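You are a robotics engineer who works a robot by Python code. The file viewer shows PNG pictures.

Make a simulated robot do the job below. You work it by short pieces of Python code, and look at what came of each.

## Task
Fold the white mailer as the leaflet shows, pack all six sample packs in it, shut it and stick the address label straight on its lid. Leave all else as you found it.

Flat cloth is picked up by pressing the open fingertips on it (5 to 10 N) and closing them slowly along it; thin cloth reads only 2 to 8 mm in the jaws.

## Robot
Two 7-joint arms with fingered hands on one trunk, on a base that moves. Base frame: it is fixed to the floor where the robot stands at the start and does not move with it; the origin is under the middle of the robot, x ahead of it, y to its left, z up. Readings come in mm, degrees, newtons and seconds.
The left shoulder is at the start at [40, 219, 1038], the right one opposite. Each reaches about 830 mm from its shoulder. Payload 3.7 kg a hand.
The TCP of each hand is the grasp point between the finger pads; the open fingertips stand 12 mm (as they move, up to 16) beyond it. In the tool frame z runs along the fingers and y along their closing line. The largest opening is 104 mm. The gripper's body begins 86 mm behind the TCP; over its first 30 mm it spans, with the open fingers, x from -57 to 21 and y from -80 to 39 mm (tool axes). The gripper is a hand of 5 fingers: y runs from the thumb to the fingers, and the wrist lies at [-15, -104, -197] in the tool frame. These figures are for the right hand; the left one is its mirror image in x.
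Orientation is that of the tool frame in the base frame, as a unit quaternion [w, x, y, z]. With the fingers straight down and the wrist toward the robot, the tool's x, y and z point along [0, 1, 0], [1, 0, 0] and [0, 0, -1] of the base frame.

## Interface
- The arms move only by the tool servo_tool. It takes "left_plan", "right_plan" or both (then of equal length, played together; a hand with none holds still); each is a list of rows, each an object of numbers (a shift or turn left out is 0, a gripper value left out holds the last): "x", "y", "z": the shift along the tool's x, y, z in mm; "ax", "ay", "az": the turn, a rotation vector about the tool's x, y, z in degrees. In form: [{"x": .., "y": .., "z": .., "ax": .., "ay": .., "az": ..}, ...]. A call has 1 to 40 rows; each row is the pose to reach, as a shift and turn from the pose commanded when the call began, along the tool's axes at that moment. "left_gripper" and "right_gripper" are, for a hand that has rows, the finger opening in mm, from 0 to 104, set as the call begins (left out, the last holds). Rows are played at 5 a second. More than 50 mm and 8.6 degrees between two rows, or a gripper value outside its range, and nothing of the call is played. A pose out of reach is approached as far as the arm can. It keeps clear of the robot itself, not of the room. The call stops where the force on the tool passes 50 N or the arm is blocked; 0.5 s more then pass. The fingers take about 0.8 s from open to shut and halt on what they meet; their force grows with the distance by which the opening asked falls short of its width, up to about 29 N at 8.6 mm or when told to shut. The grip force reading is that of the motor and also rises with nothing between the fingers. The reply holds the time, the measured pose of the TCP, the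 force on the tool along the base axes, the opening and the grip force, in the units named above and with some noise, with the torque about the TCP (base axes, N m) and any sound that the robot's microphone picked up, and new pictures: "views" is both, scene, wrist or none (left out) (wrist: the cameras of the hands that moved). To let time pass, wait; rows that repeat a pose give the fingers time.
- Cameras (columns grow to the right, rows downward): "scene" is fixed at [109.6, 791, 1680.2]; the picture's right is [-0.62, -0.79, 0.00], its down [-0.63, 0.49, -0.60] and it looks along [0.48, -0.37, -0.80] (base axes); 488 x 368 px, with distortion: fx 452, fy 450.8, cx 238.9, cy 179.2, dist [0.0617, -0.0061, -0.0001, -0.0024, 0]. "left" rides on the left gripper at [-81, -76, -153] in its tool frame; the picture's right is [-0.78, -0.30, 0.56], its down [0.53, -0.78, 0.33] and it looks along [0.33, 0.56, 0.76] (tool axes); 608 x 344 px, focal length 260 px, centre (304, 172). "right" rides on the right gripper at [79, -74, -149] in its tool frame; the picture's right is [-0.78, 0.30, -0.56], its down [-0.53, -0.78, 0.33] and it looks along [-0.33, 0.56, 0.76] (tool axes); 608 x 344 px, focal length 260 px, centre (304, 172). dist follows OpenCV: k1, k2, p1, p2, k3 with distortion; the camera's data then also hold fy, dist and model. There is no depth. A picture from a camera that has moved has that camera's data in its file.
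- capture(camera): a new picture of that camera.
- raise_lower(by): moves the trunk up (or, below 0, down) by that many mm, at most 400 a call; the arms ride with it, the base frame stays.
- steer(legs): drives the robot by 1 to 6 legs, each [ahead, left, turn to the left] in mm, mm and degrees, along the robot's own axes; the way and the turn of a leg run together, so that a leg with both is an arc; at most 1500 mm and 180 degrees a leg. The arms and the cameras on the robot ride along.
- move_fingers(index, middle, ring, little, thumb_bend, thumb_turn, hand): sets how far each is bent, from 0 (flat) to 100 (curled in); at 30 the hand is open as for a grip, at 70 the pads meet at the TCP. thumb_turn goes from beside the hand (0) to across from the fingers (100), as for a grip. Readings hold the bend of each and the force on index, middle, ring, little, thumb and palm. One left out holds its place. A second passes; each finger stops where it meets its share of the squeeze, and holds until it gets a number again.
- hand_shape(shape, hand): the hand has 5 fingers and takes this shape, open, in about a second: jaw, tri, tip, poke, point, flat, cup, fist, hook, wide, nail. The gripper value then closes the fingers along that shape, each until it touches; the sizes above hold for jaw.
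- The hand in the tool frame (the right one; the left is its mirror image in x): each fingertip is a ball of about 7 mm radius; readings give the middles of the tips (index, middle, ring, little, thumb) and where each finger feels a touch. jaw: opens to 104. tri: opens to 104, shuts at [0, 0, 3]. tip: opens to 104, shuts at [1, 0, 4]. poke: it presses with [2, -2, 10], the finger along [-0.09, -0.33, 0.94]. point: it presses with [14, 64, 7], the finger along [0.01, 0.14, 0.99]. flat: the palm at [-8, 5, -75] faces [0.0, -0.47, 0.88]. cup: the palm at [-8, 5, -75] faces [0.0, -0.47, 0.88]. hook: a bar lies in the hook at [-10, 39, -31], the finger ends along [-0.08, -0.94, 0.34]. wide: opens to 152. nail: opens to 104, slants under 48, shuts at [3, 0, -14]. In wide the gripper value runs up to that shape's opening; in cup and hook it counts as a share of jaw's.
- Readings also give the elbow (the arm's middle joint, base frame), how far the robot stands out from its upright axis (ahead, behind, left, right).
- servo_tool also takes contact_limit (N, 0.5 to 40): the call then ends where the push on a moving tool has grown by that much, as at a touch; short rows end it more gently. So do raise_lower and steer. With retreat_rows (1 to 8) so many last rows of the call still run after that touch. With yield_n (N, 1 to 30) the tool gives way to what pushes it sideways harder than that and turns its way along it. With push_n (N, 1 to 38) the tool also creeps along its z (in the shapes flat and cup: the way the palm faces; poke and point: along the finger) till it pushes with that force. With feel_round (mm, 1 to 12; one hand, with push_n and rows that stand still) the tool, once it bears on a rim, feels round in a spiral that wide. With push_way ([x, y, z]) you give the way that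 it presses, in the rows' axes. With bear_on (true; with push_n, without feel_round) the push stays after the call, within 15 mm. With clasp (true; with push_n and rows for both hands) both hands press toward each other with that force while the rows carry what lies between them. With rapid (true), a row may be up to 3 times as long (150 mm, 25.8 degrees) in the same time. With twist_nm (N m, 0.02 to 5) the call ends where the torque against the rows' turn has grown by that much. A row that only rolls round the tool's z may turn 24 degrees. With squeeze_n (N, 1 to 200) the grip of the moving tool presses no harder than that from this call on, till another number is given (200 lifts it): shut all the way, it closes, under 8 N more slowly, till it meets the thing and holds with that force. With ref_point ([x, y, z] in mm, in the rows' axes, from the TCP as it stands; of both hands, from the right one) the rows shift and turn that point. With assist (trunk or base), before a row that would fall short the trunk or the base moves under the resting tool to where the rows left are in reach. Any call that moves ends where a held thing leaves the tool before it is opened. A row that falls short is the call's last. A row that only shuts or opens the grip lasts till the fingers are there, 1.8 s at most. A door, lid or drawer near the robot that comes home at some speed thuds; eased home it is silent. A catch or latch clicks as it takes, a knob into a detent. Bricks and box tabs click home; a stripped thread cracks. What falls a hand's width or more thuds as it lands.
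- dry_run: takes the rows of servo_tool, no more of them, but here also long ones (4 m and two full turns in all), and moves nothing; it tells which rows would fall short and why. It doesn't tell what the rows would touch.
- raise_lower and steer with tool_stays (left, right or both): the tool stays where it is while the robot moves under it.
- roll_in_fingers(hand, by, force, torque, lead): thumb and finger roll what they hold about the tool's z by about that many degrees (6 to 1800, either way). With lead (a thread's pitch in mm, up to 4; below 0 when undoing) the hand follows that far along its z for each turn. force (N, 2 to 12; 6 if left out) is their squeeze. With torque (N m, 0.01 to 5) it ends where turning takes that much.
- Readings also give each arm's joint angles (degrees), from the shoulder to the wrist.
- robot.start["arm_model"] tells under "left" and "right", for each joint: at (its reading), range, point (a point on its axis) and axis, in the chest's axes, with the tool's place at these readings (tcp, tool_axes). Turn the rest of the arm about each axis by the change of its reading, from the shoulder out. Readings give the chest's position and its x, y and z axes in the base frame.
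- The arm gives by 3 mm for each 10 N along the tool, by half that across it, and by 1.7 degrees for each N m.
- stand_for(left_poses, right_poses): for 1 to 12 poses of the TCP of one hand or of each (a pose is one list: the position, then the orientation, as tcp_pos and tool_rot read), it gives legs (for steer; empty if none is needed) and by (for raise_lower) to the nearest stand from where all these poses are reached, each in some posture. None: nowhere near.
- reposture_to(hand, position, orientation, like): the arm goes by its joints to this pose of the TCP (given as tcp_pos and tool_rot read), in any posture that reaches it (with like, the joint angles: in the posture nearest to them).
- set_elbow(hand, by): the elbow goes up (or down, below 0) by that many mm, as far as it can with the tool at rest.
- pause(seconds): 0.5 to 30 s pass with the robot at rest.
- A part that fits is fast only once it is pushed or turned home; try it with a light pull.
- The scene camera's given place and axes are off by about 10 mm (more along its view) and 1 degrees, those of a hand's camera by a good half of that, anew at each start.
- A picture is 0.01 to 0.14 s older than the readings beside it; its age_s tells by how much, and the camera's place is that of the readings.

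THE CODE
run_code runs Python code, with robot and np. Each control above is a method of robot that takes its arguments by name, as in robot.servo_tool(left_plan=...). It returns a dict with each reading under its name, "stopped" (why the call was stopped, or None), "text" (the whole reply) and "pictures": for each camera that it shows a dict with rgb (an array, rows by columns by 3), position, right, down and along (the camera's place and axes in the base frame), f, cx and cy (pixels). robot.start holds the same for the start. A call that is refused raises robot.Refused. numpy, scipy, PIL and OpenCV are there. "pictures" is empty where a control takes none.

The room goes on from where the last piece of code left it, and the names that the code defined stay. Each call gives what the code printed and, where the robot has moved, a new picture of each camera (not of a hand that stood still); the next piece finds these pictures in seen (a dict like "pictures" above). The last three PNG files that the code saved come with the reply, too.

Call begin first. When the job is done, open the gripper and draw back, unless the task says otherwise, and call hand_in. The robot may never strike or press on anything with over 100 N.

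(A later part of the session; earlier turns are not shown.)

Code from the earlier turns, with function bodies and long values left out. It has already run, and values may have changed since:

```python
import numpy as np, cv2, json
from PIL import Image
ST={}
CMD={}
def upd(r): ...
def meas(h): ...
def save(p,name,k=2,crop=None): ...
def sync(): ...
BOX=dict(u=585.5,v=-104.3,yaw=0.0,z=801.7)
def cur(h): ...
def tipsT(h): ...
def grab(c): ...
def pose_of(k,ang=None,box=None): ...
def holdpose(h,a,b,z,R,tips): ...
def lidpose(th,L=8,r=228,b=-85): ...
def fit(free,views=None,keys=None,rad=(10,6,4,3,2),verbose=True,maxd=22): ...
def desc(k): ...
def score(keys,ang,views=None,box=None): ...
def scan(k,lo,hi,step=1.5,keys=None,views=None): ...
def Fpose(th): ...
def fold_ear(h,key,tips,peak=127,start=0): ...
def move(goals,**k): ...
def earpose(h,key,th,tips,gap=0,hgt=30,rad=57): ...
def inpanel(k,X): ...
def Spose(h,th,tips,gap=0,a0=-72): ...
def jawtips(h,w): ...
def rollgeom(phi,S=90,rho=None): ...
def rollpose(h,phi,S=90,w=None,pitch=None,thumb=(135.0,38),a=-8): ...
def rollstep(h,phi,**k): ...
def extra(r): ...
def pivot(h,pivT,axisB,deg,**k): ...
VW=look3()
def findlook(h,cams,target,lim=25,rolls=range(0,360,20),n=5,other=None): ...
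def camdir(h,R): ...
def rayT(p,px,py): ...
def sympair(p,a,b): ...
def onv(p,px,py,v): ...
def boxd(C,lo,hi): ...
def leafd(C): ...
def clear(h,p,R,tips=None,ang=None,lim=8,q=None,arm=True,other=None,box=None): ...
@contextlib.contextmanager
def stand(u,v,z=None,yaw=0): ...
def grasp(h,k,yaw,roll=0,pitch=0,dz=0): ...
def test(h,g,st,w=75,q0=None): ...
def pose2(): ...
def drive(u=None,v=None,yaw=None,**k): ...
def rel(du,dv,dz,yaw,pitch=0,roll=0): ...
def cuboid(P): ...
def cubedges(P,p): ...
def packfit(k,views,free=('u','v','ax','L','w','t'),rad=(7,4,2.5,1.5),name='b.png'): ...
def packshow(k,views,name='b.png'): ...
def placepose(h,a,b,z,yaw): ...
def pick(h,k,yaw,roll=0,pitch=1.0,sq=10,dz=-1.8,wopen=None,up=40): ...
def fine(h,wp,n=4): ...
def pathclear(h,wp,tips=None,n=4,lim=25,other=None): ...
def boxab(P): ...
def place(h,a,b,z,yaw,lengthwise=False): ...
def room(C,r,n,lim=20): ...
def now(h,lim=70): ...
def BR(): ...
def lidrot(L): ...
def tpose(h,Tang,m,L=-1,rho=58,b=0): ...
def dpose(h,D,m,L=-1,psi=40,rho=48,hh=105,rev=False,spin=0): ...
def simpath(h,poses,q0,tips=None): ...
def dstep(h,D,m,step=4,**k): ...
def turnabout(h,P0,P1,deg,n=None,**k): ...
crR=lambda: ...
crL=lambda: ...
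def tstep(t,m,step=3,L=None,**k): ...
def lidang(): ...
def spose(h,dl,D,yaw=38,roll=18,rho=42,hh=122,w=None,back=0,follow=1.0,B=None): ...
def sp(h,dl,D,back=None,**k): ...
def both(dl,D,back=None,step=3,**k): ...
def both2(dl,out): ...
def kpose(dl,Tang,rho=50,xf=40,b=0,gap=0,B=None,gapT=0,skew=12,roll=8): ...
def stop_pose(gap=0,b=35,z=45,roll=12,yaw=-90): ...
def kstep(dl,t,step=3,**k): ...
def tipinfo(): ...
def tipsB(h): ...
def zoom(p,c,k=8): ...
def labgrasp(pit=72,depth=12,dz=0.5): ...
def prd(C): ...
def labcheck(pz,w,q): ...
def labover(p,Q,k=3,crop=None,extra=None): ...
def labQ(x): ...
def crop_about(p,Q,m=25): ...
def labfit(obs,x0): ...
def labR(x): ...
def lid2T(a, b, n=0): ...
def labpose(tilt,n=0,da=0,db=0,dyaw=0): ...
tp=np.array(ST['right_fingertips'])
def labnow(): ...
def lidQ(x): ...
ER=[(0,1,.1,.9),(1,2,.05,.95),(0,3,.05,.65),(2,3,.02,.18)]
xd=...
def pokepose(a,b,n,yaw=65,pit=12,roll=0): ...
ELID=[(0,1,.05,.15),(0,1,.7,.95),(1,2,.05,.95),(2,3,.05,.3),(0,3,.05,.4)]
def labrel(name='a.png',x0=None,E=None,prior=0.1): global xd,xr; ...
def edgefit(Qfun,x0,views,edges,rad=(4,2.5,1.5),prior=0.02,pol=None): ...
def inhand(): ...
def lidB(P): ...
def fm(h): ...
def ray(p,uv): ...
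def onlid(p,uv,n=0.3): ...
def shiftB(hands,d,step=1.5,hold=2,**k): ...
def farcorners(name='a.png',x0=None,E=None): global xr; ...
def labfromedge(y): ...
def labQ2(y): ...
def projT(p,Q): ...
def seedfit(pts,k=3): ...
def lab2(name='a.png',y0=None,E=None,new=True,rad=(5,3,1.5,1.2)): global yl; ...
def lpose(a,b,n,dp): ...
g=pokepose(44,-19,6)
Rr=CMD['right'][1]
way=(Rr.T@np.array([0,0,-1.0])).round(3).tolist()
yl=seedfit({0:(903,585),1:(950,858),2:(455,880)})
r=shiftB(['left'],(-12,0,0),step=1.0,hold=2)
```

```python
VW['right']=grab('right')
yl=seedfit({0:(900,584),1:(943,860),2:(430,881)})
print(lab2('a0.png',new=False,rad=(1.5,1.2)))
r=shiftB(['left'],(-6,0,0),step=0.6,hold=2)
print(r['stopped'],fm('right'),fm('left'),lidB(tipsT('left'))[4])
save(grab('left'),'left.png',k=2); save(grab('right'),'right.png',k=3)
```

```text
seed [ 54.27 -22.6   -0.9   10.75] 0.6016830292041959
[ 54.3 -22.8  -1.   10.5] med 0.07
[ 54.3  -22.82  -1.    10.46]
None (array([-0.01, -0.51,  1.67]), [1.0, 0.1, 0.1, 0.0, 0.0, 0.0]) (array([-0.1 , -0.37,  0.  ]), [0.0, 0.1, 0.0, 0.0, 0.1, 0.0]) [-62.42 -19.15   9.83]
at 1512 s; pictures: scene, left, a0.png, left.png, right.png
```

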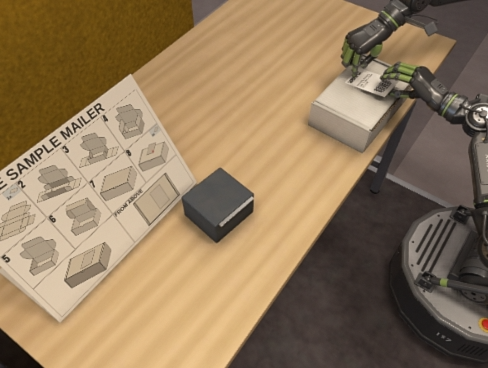

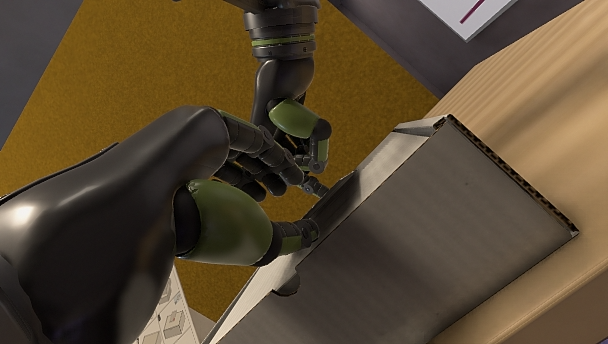

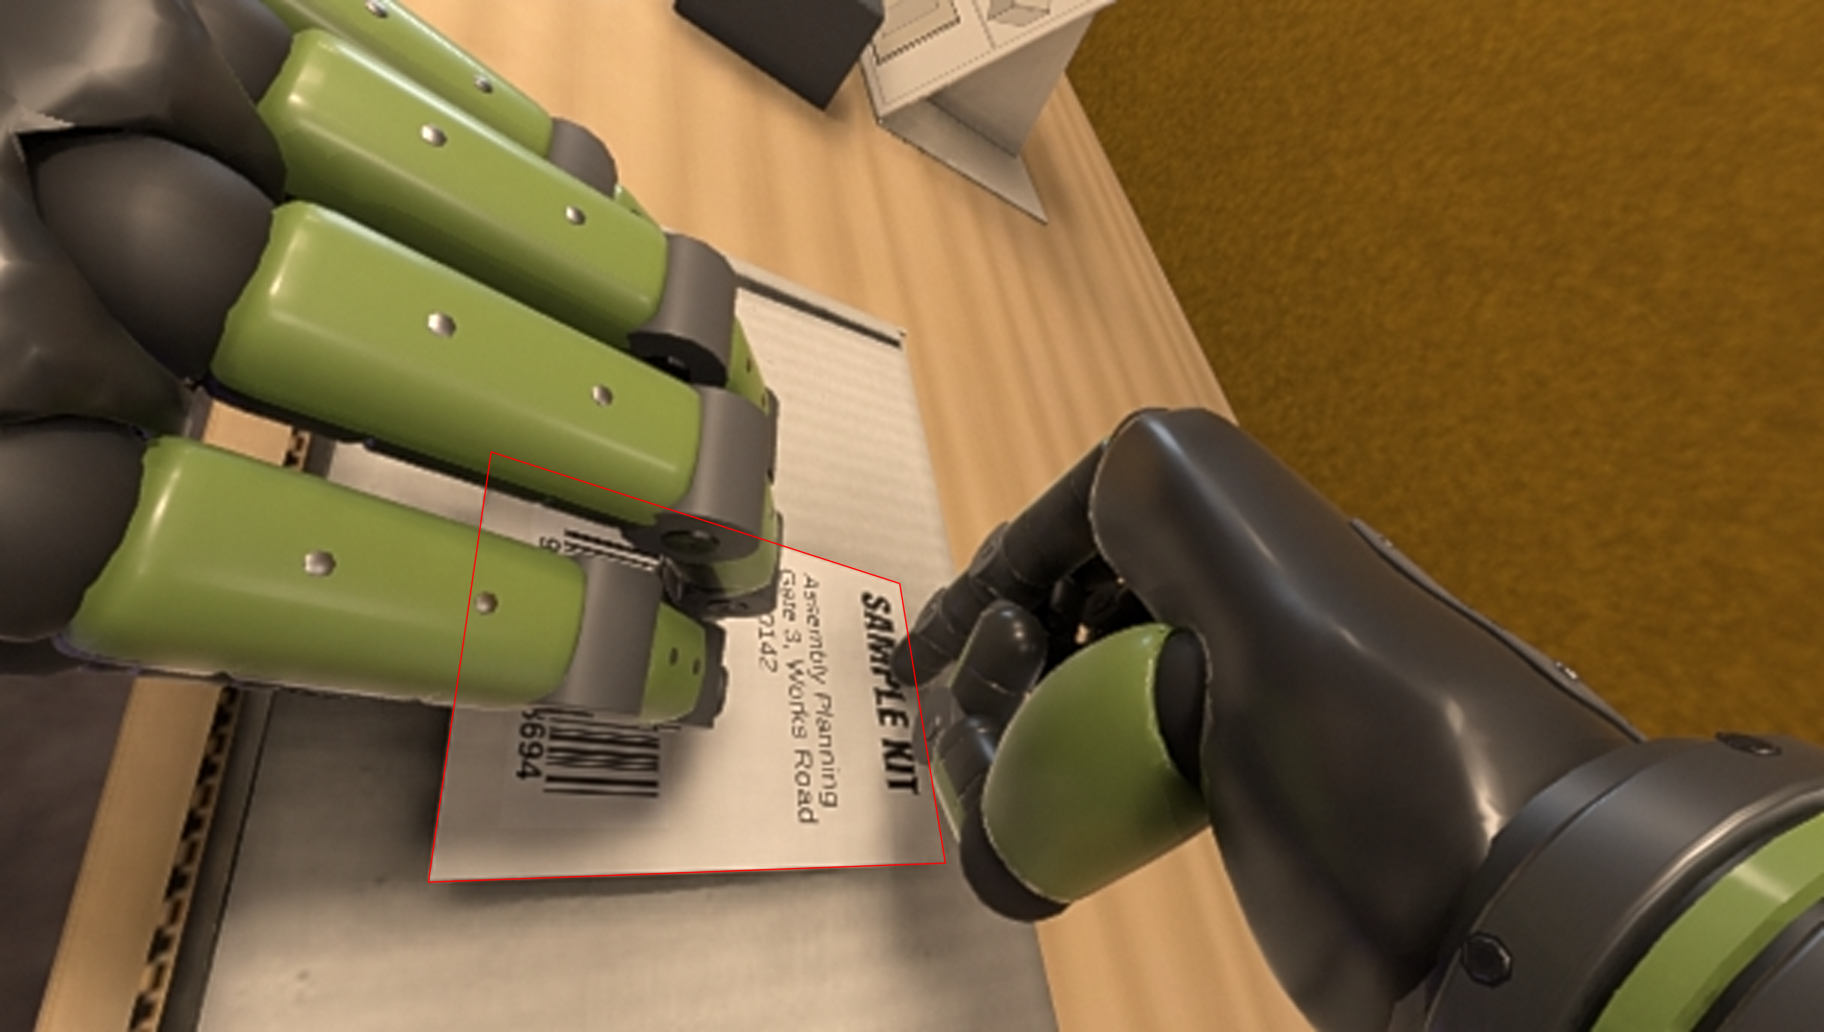

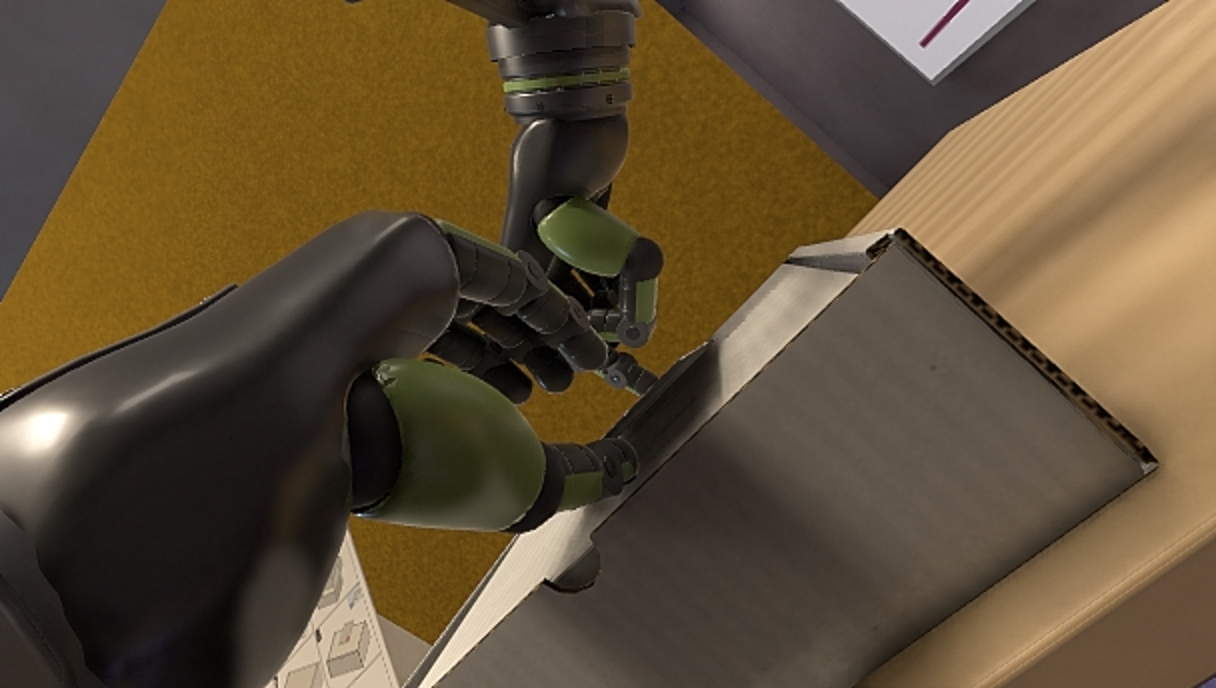

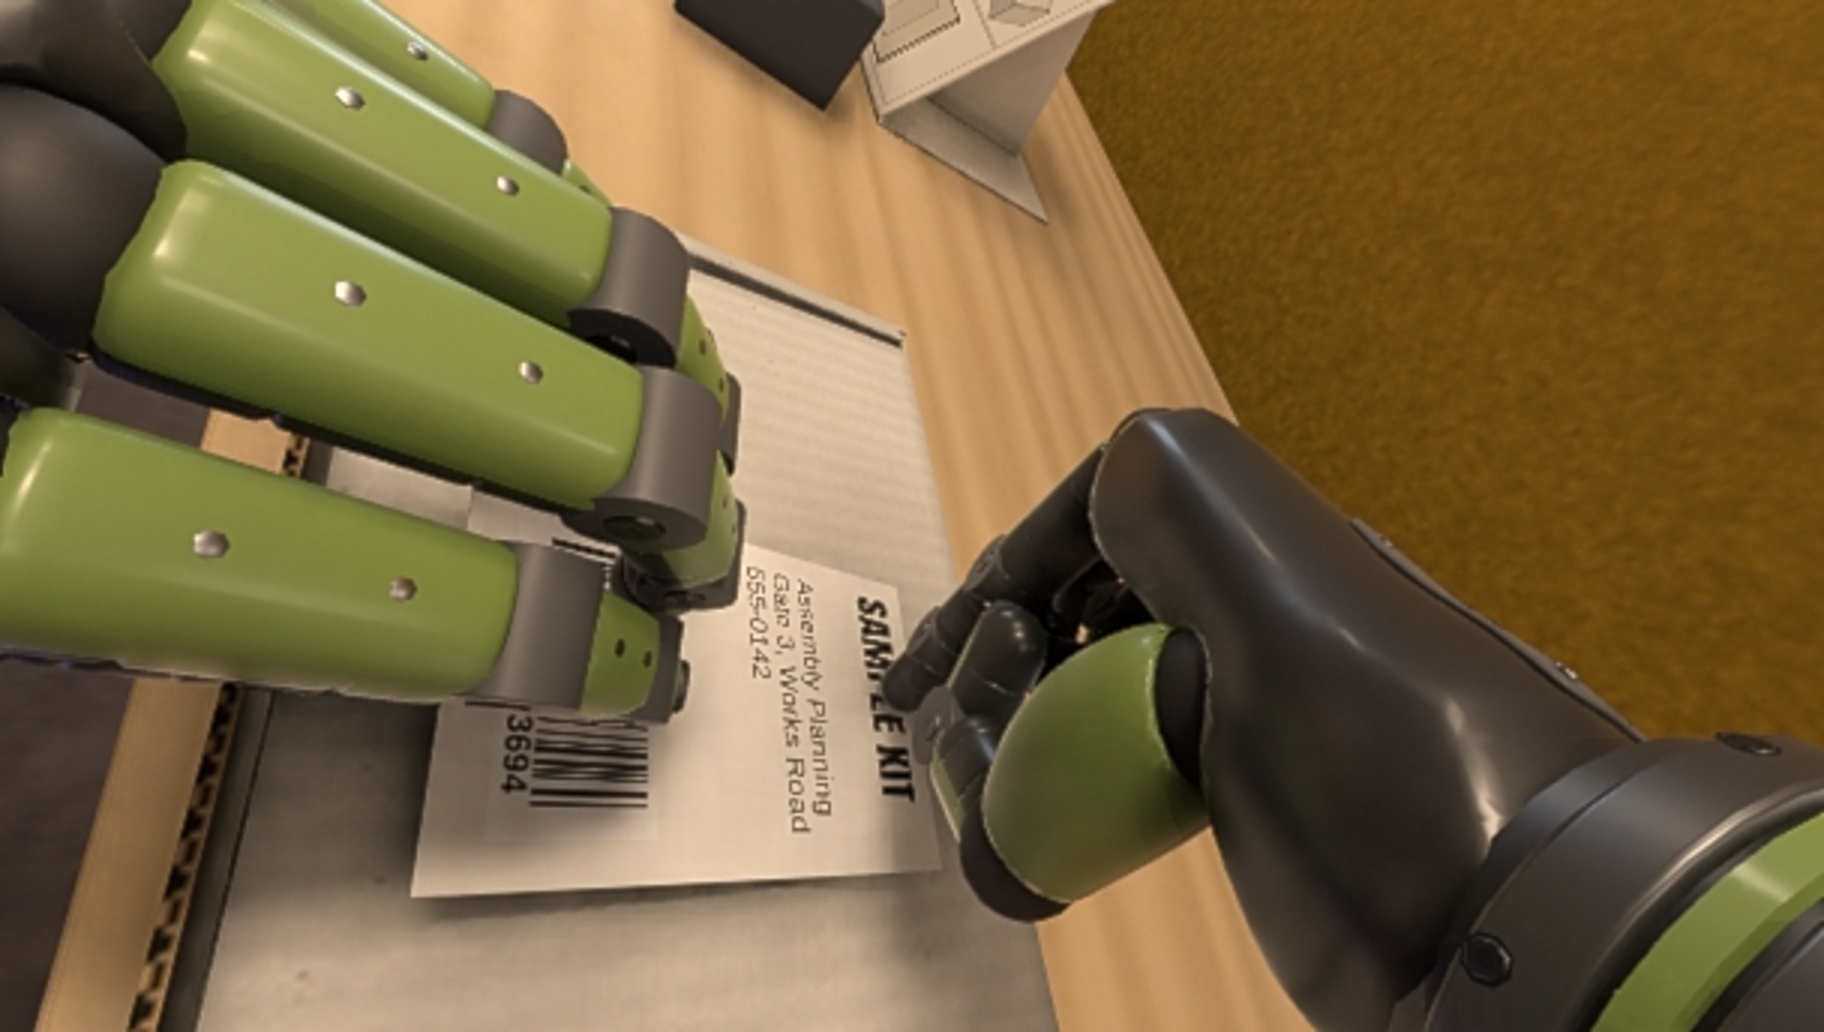

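```python
VW['right']=grab('right')
yl=seedfit({0:(895,587),1:(940,870),2:(411,896)})
print(lab2('a0.png',new=False,rad=(1.5,1.2)))
print(labfromedge(yl)); print(ST['right_fingertips'][0],ST['right_tcp_pos'])
p=VW['right']
print('lid FL',onlid(p,np.array([899,348])/3-0.33))
```

```text
seed [ 52.35 -24.41  -0.91  10.61] 0.09580430811337237
[ 52.8 -24.4  -0.9   9.5] med 0.06
[ 52.81 -24.4   -0.93   9.55]
[[ 53.43  13.7    0.3 ]
 [ 52.2  -62.49   0.3 ]
 [-60.51 -60.67  19.26]
 [-59.28  15.52  19.26]]
[2.3, -2.9, 2.1] [667.1, -20.2, 895.7]
lid FL [ 74.55 115.07   0.3 ]
at 1512 s; pictures: a0.png
```

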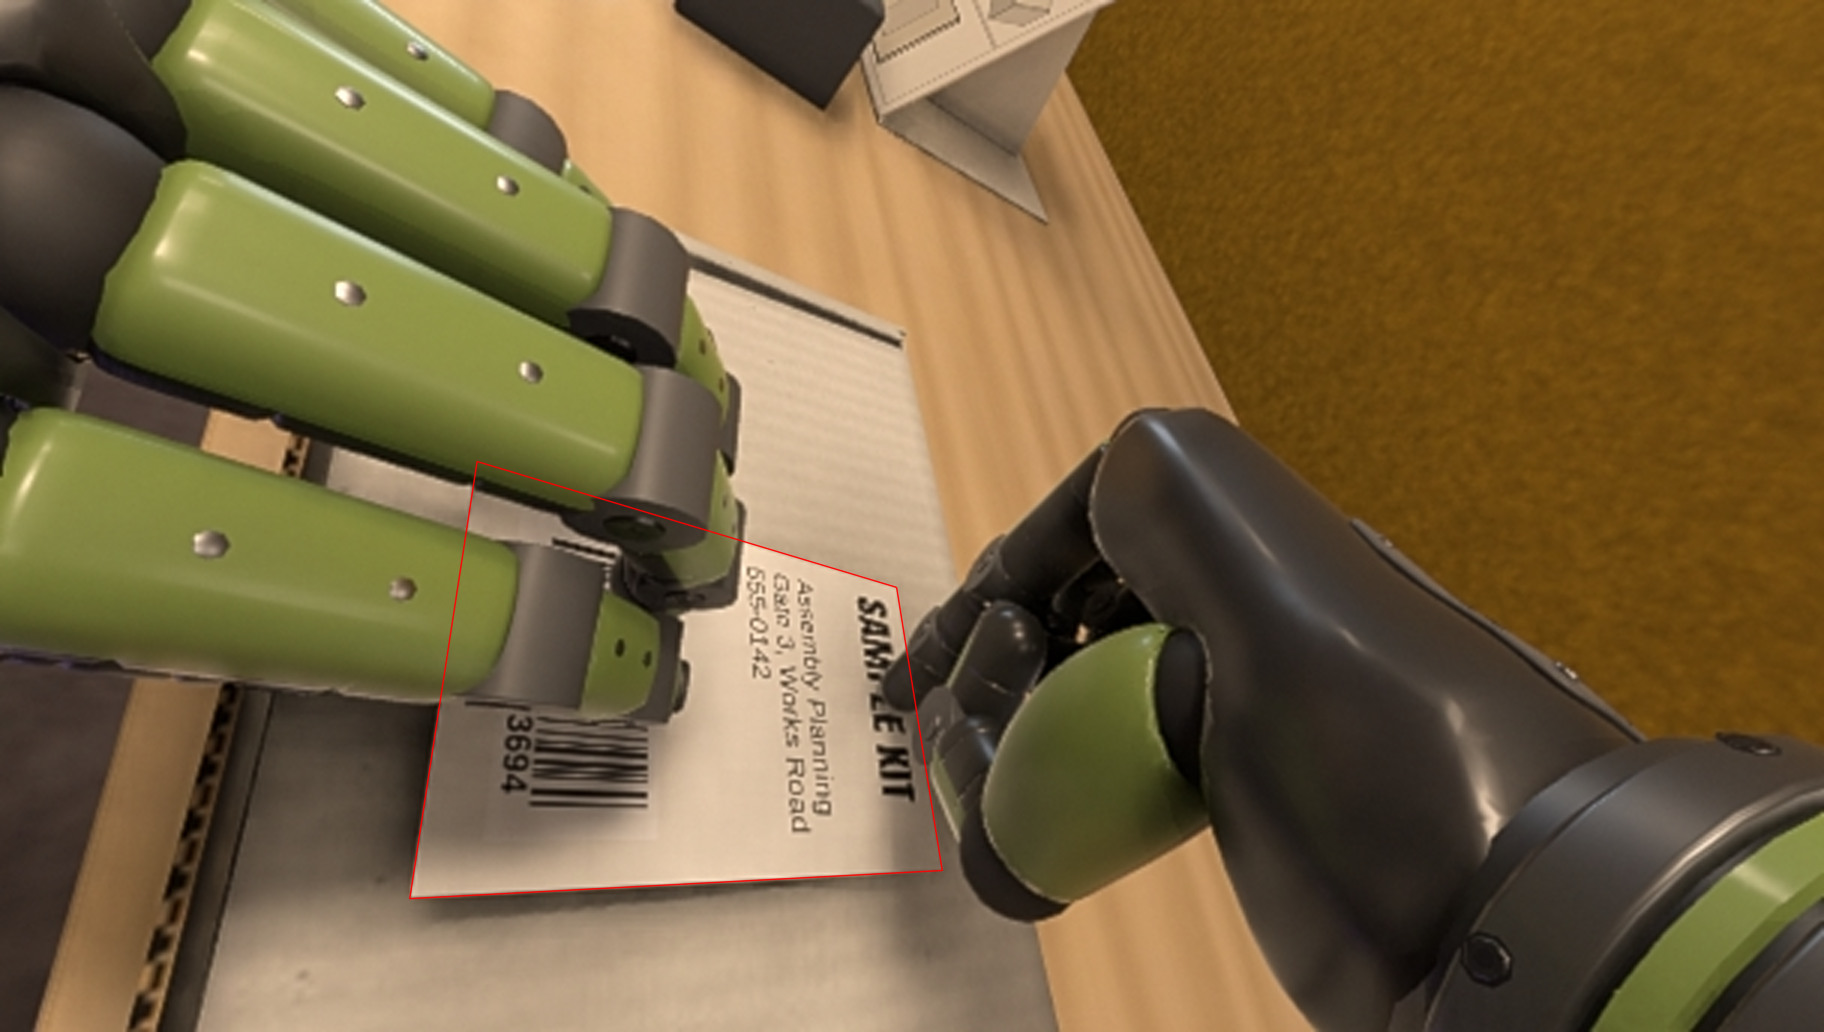

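```python
def rowsB(h,d,n,hold=2):
    R=meas(h)[1]; v=R.T@(np.array(BR())@np.array(d,float))
    rows=[dict(zip('xyz',map(float,v*(i+1)/n))) for i in range(n)]
    return rows+[rows[-1]]*hold
r=robot.servo_tool(left_plan=rowsB('left',(5.5,3,0),8),right_plan=rowsB('right',(4,4,-0.3),8)); upd(r); sync()
print(r['stopped'],fm('right'),fm('left'),lidB(tipsT('left'))[4],lidB(tipsT('right'))[0],ST['right_fingertips'][0])
print(lab2('a0.png',y0=yl+np.array([2,2,0,0]),rad=(4,3,1.5,1.2)))
```

```text
None (array([ 0.08, -0.09,  0.67]), [0.5, 0.1, 0.1, 0.0, 0.0, 0.0]) (array([-0.13, -0.07, -0.29]), [0.0, 0.1, 0.0, 0.0, 0.1, 0.0]) [-58.42 -17.18   9.5 ] [ 44.55 -18.6   10.01] [2.6, -6.3, -0.5]
[ 53.8 -24.7  -1.3  10.6] med 0.07
[ 53.85 -24.71  -1.32  10.64]
at 1516 s; pictures: scene, right, left, a0.png
```

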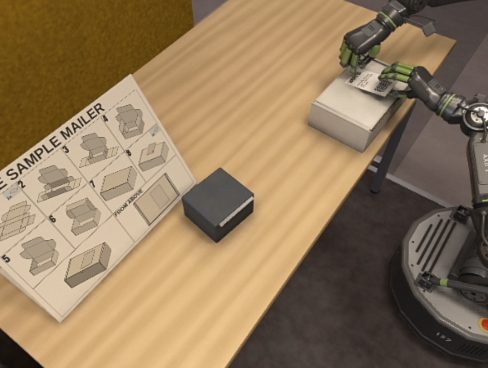

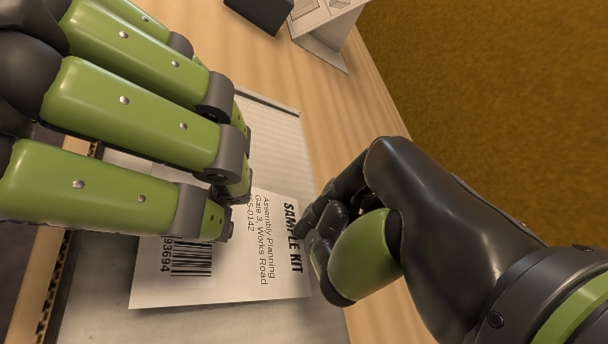

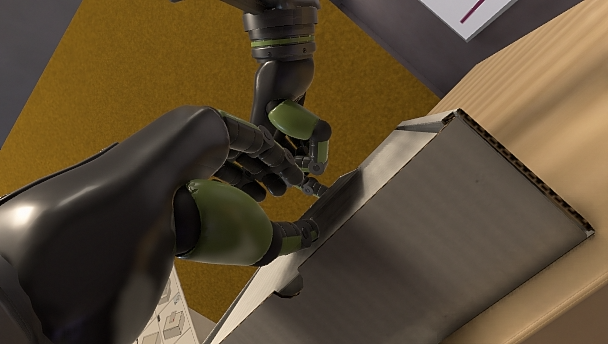

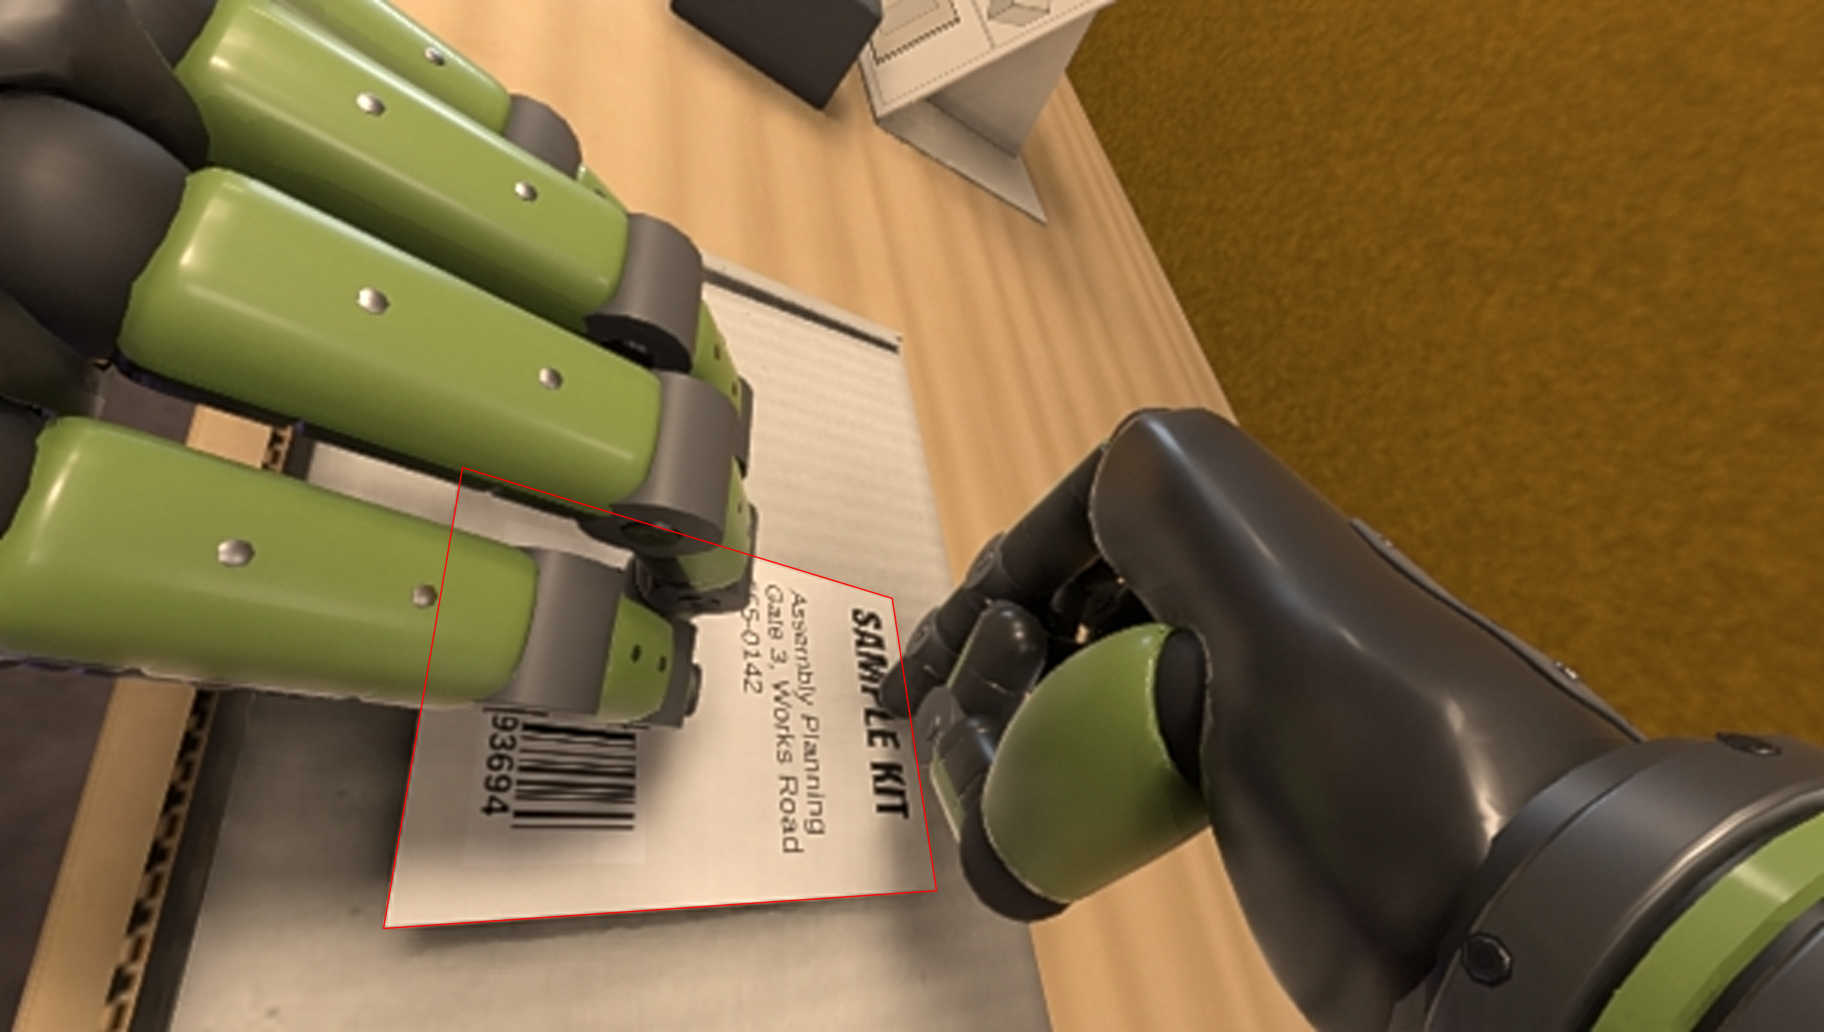

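```python
r=robot.servo_tool(right_plan=rowsB('right',(0,0,0),4,0)+rowsB('right',(3,4,0),8),push_n=1.5,push_way=way); upd(r); sync()
print(r['stopped'],fm('right'),fm('left'),lidB(tipsT('left'))[4],lidB(tipsT('right'))[0],ST['right_fingertips'][0])
print(lab2('a0.png',y0=yl+np.array([1,1.5,0.5,0]),rad=(4,3,1.5,1.2)))
```

```text
None (array([-0.2 , -0.1 ,  1.64]), [1.7, 0.0, 0.0, 0.0, 0.1, 0.0]) (array([-0.23,  0.  ,  0.13]), [0.1, 0.0, 0.0, 0.0, 0.1, 0.0]) [-58.42 -17.18   9.5 ] [50.12 -9.29  7.03] [1.9, 0.0, 2.9]
[ 53.  -24.1  -1.4  10.5] med 0.08
[ 52.98 -24.09  -1.36  10.49]
at 1520 s; pictures: scene, right, a0.png
```

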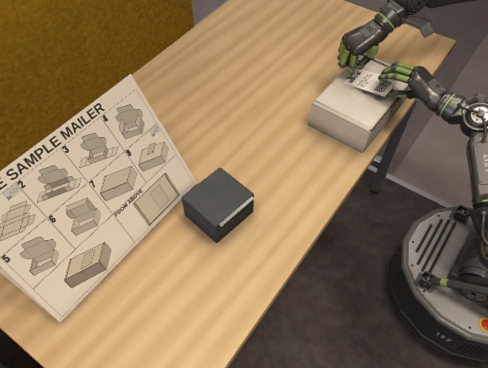

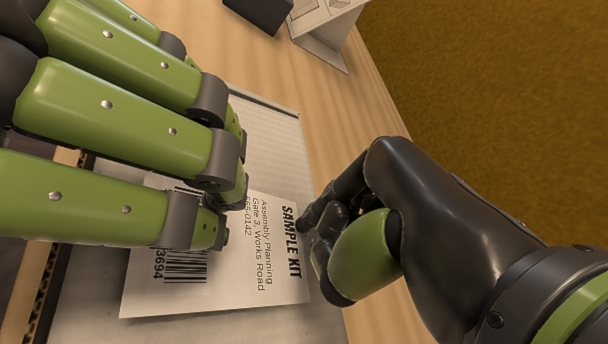

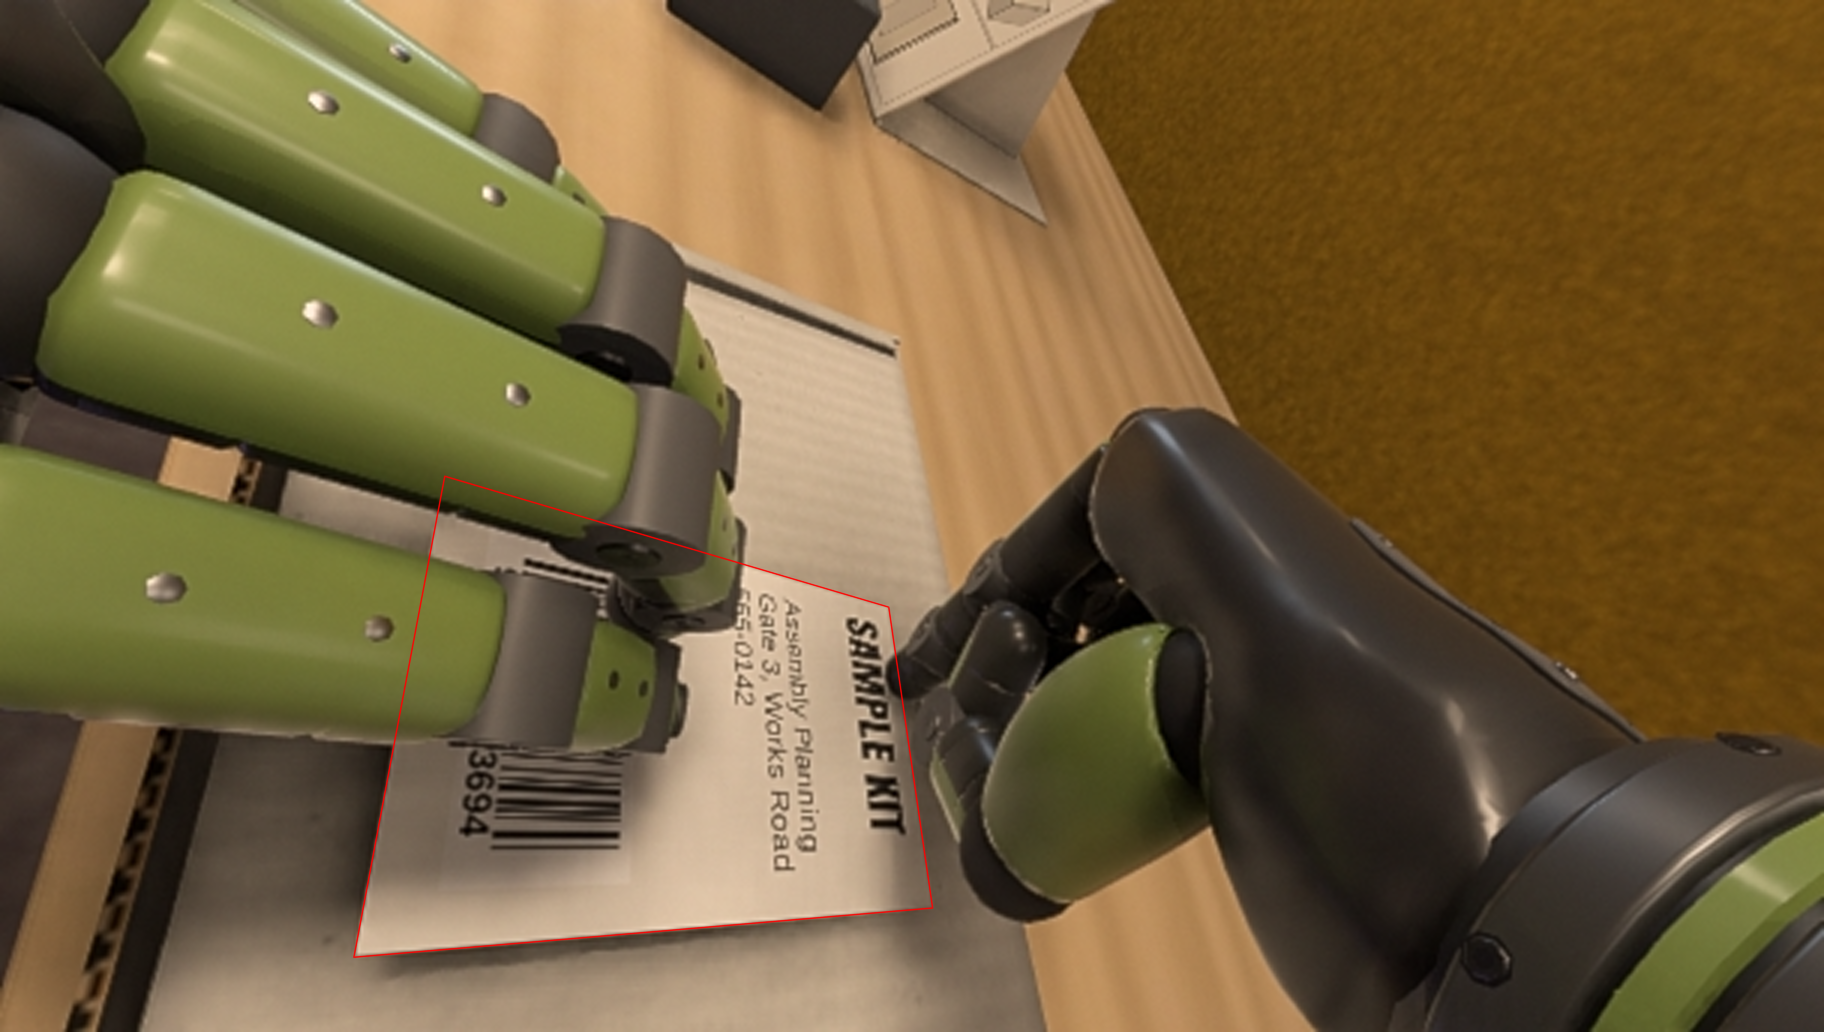

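```python
shiftB(['right'],(0,0,12),step=3,hold=1)
wp=[pokepose(45,-50,18),pokepose(24,-76,18)]
print(pathclear('right',wp,tips=tp,lim=14,other=cur('left')))
move({'right':wp},step=8,hold=2,quiet=True)
y=lab2('a0.png',rad=(6,4,3,1.5,1.2)); print(y)
shiftB(['left'],(4.5,0,0),step=0.8,hold=2)
print(fm('left'),lidB(tipsT('left'))[4])
y=lab2('a1.png',y0=yl+np.array([2,0,0,0]),rad=(6,4,3,1.5,1.2)); print(y)
```

```text
right [ 74.  23. -76.  86.  78. -48.  -4.] elbow [ 400.08 -639.69 1053.13] {'L': (12.7, 'index3')}
{'L': (12.7, 'index3')}
[ 53.3 -23.8  -1.    9.9] med 0.06
[ 53.33 -23.76  -1.01   9.93]
(array([0.22, 0.09, 0.33]), [0.1, 0.0, 0.0, 0.1, 0.1, 0.0]) [-52.59 -18.44   9.23]
[ 55.4 -24.   -0.9  10. ] med 0.06
[ 55.35 -23.97  -0.94  10.02]
at 1527 s; pictures: scene, right, left, a0.png, a1.png
```

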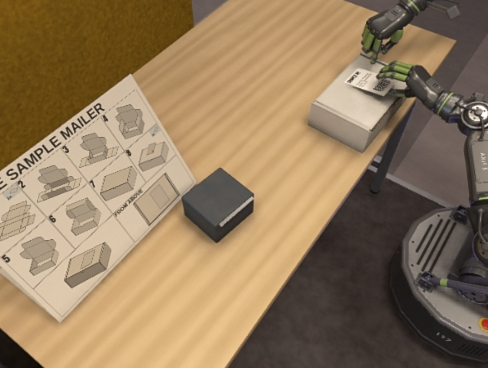

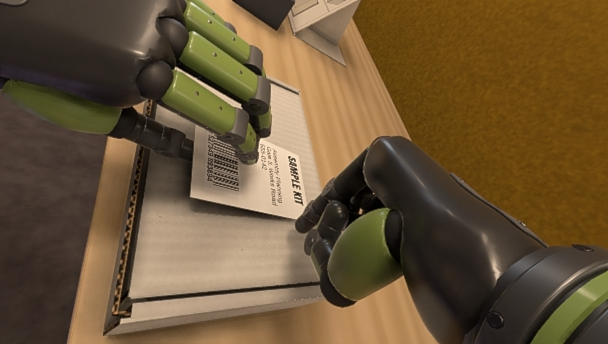

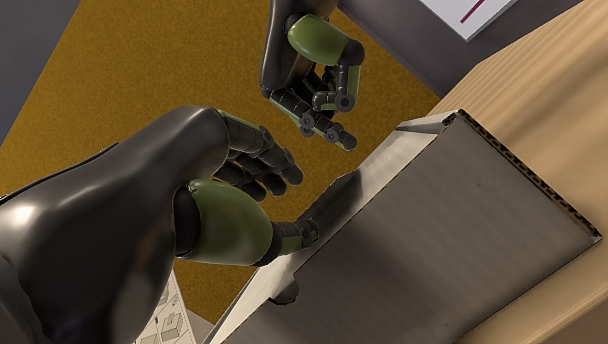

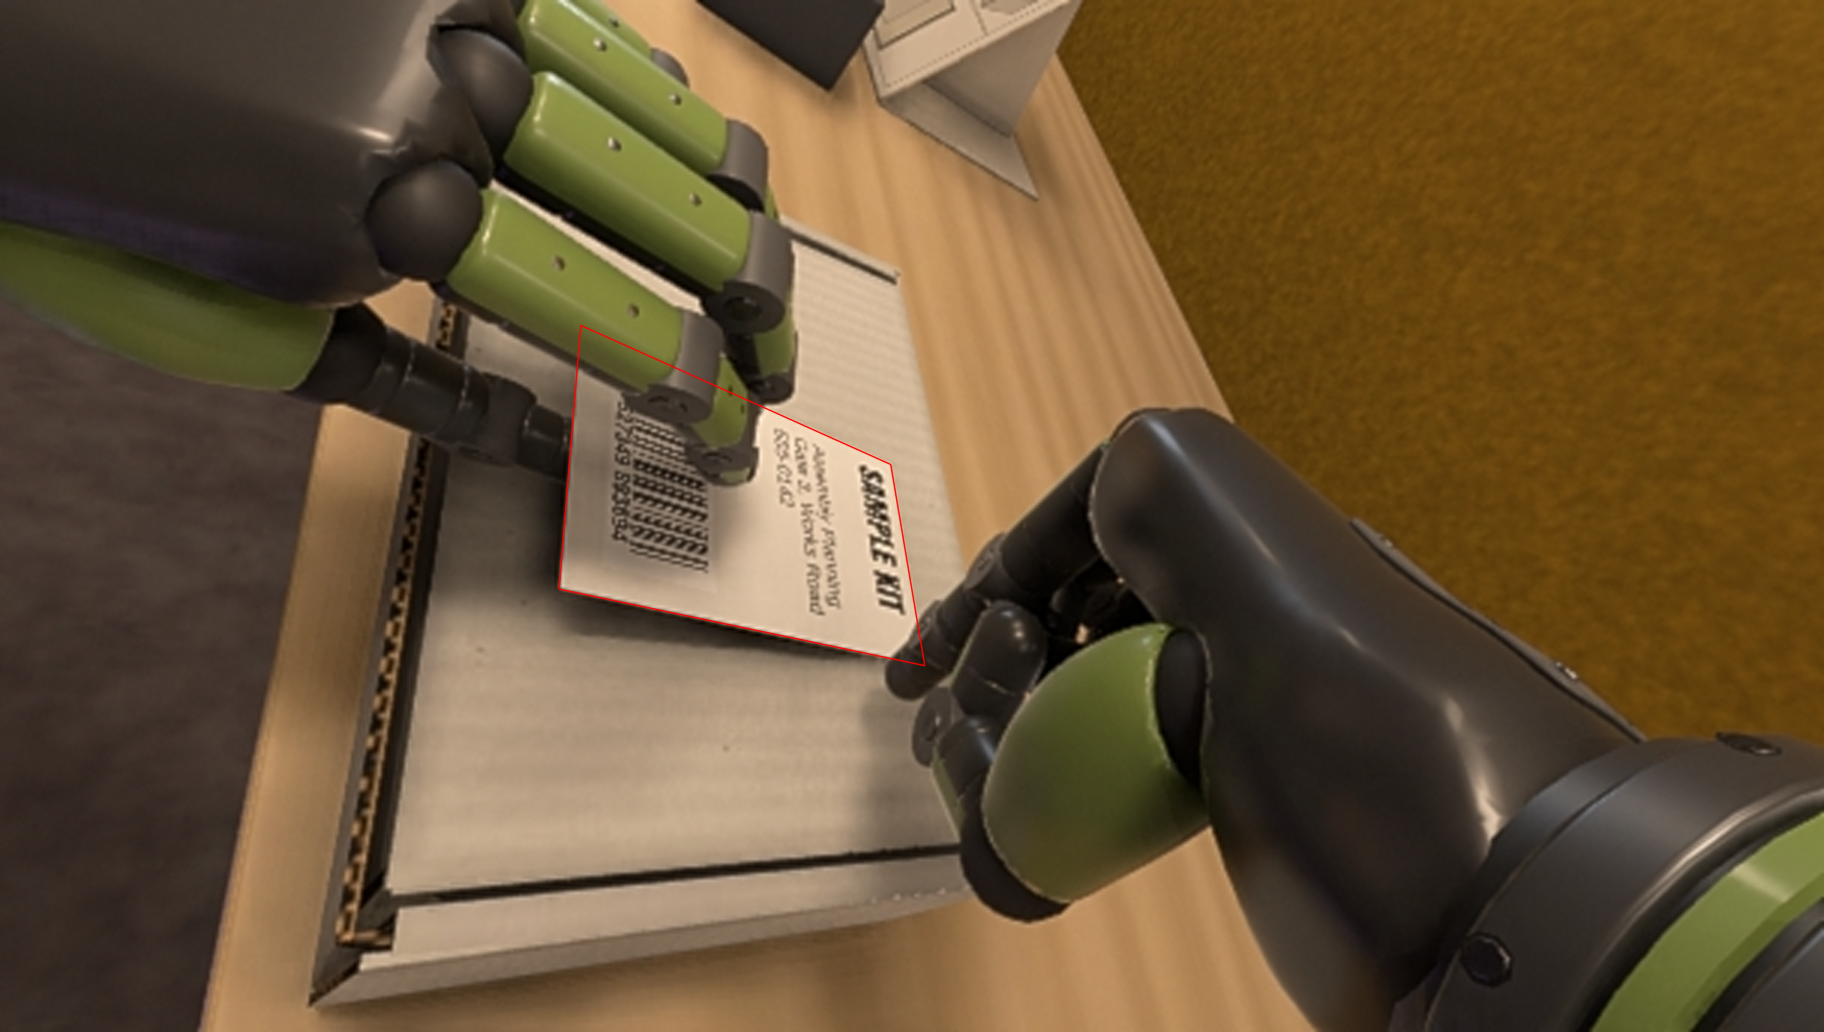

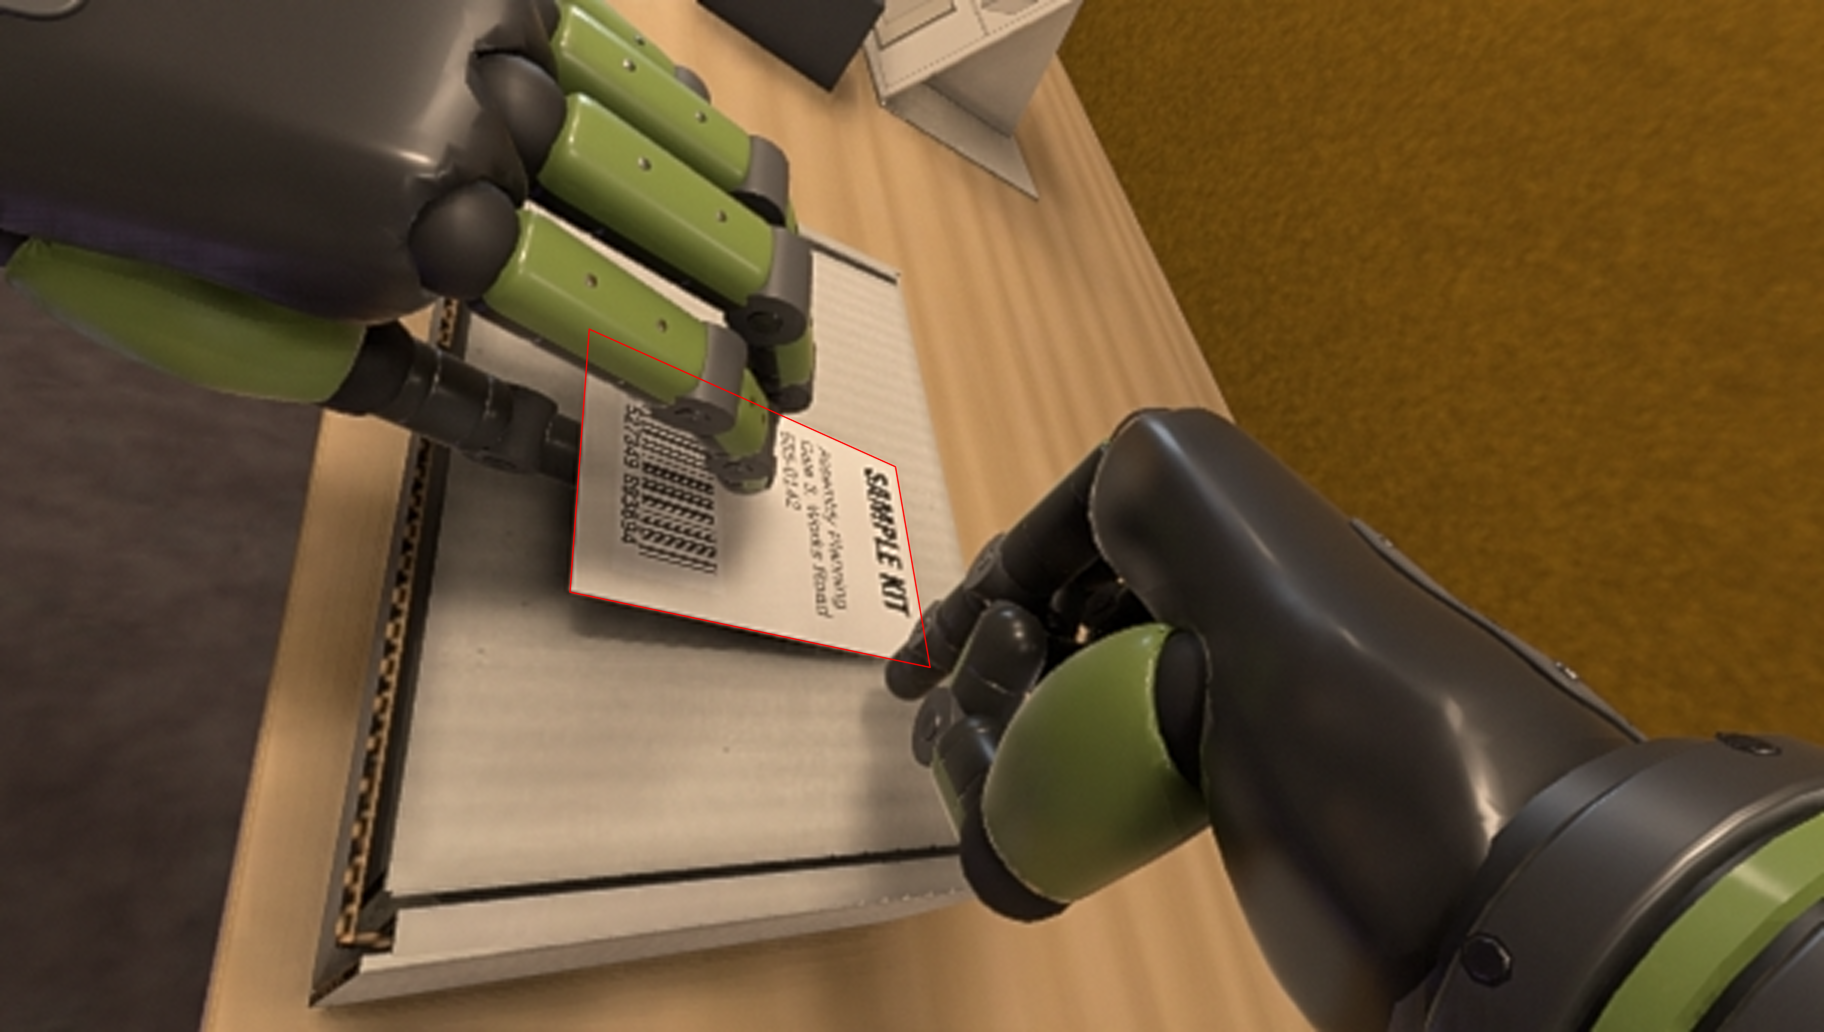

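```python
def relfit(name='a.png',El=None,Ed=None,rad=(4,2.5,1.5,1.2),new=True,y0=None):
    global yl,xd
    if new: VW['right']=grab('right')
    p=VW['right']
    yl=edgefit(labQ2,yl if y0 is None else y0,[p],[El or ER],rad=rad,prior=0.02)
    def lq(x): return np.array([lid2T(*q) for q in lidc(x)])
    xd=edgefit(lq,np.zeros(3),[p],[Ed or ELID],rad=(4,3,2,1.2),prior=0.05)
    c,s=np.cos(np.radians(xd[2])),np.sin(np.radians(xd[2]))
    Q=labfromedge(yl); q=(Q[:,:2]-xd[:2])@np.array([[c,-s],[s,c]])
    print('far mid',q[:2].mean(0),'centre',q.mean(0),'yaw',round(yl[2]-xd[2],2),'tilt',round(yl[3],1))
    im=labover(p,labQ2(yl),3); im=np.array(im)
    uv=projT(p,lq(xd)); cv2.polylines(im,[np.round((uv+0.5)*3*8).astype(np.int32)],True,(0,200,255),1,cv2.LINE_AA,3)
    Image.fromarray(im).save(name)
LQ0=lidB(lidQ(np.r_[lid2T(0,0,0),BOX['yaw'],-1.8])); print(LQ0)
def lidc(x):
    c,s=np.cos(np.radians(x[2])),np.sin(np.radians(x[2]))
    q=LQ0[:,:2]@np.array([[c,s],[-s,c]])+x[:2]
    return np.c_[q,np.zeros(4)]
ED2=[(0,1,0.05,0.5),(1,2,0.25,0.95),(2,3,0.03,0.35),(0,3,0.05,0.35)]
relfit(Ed=ED2)
```

```text
[[  80.   115.5   -0. ]
 [  80.  -115.5   -0. ]
 [ -80.  -115.5    0. ]
 [ -80.   115.5    0. ]]
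[ 55.4 -23.9  -0.9  10. ] med 0.06
[-1.2  1.4  0. ] med 0.08
far mid [ 56.5  -25.34] centre [  0.22 -24.4 ] yaw -0.96 tilt 10.0
at 1527 s; pictures: a.png
```

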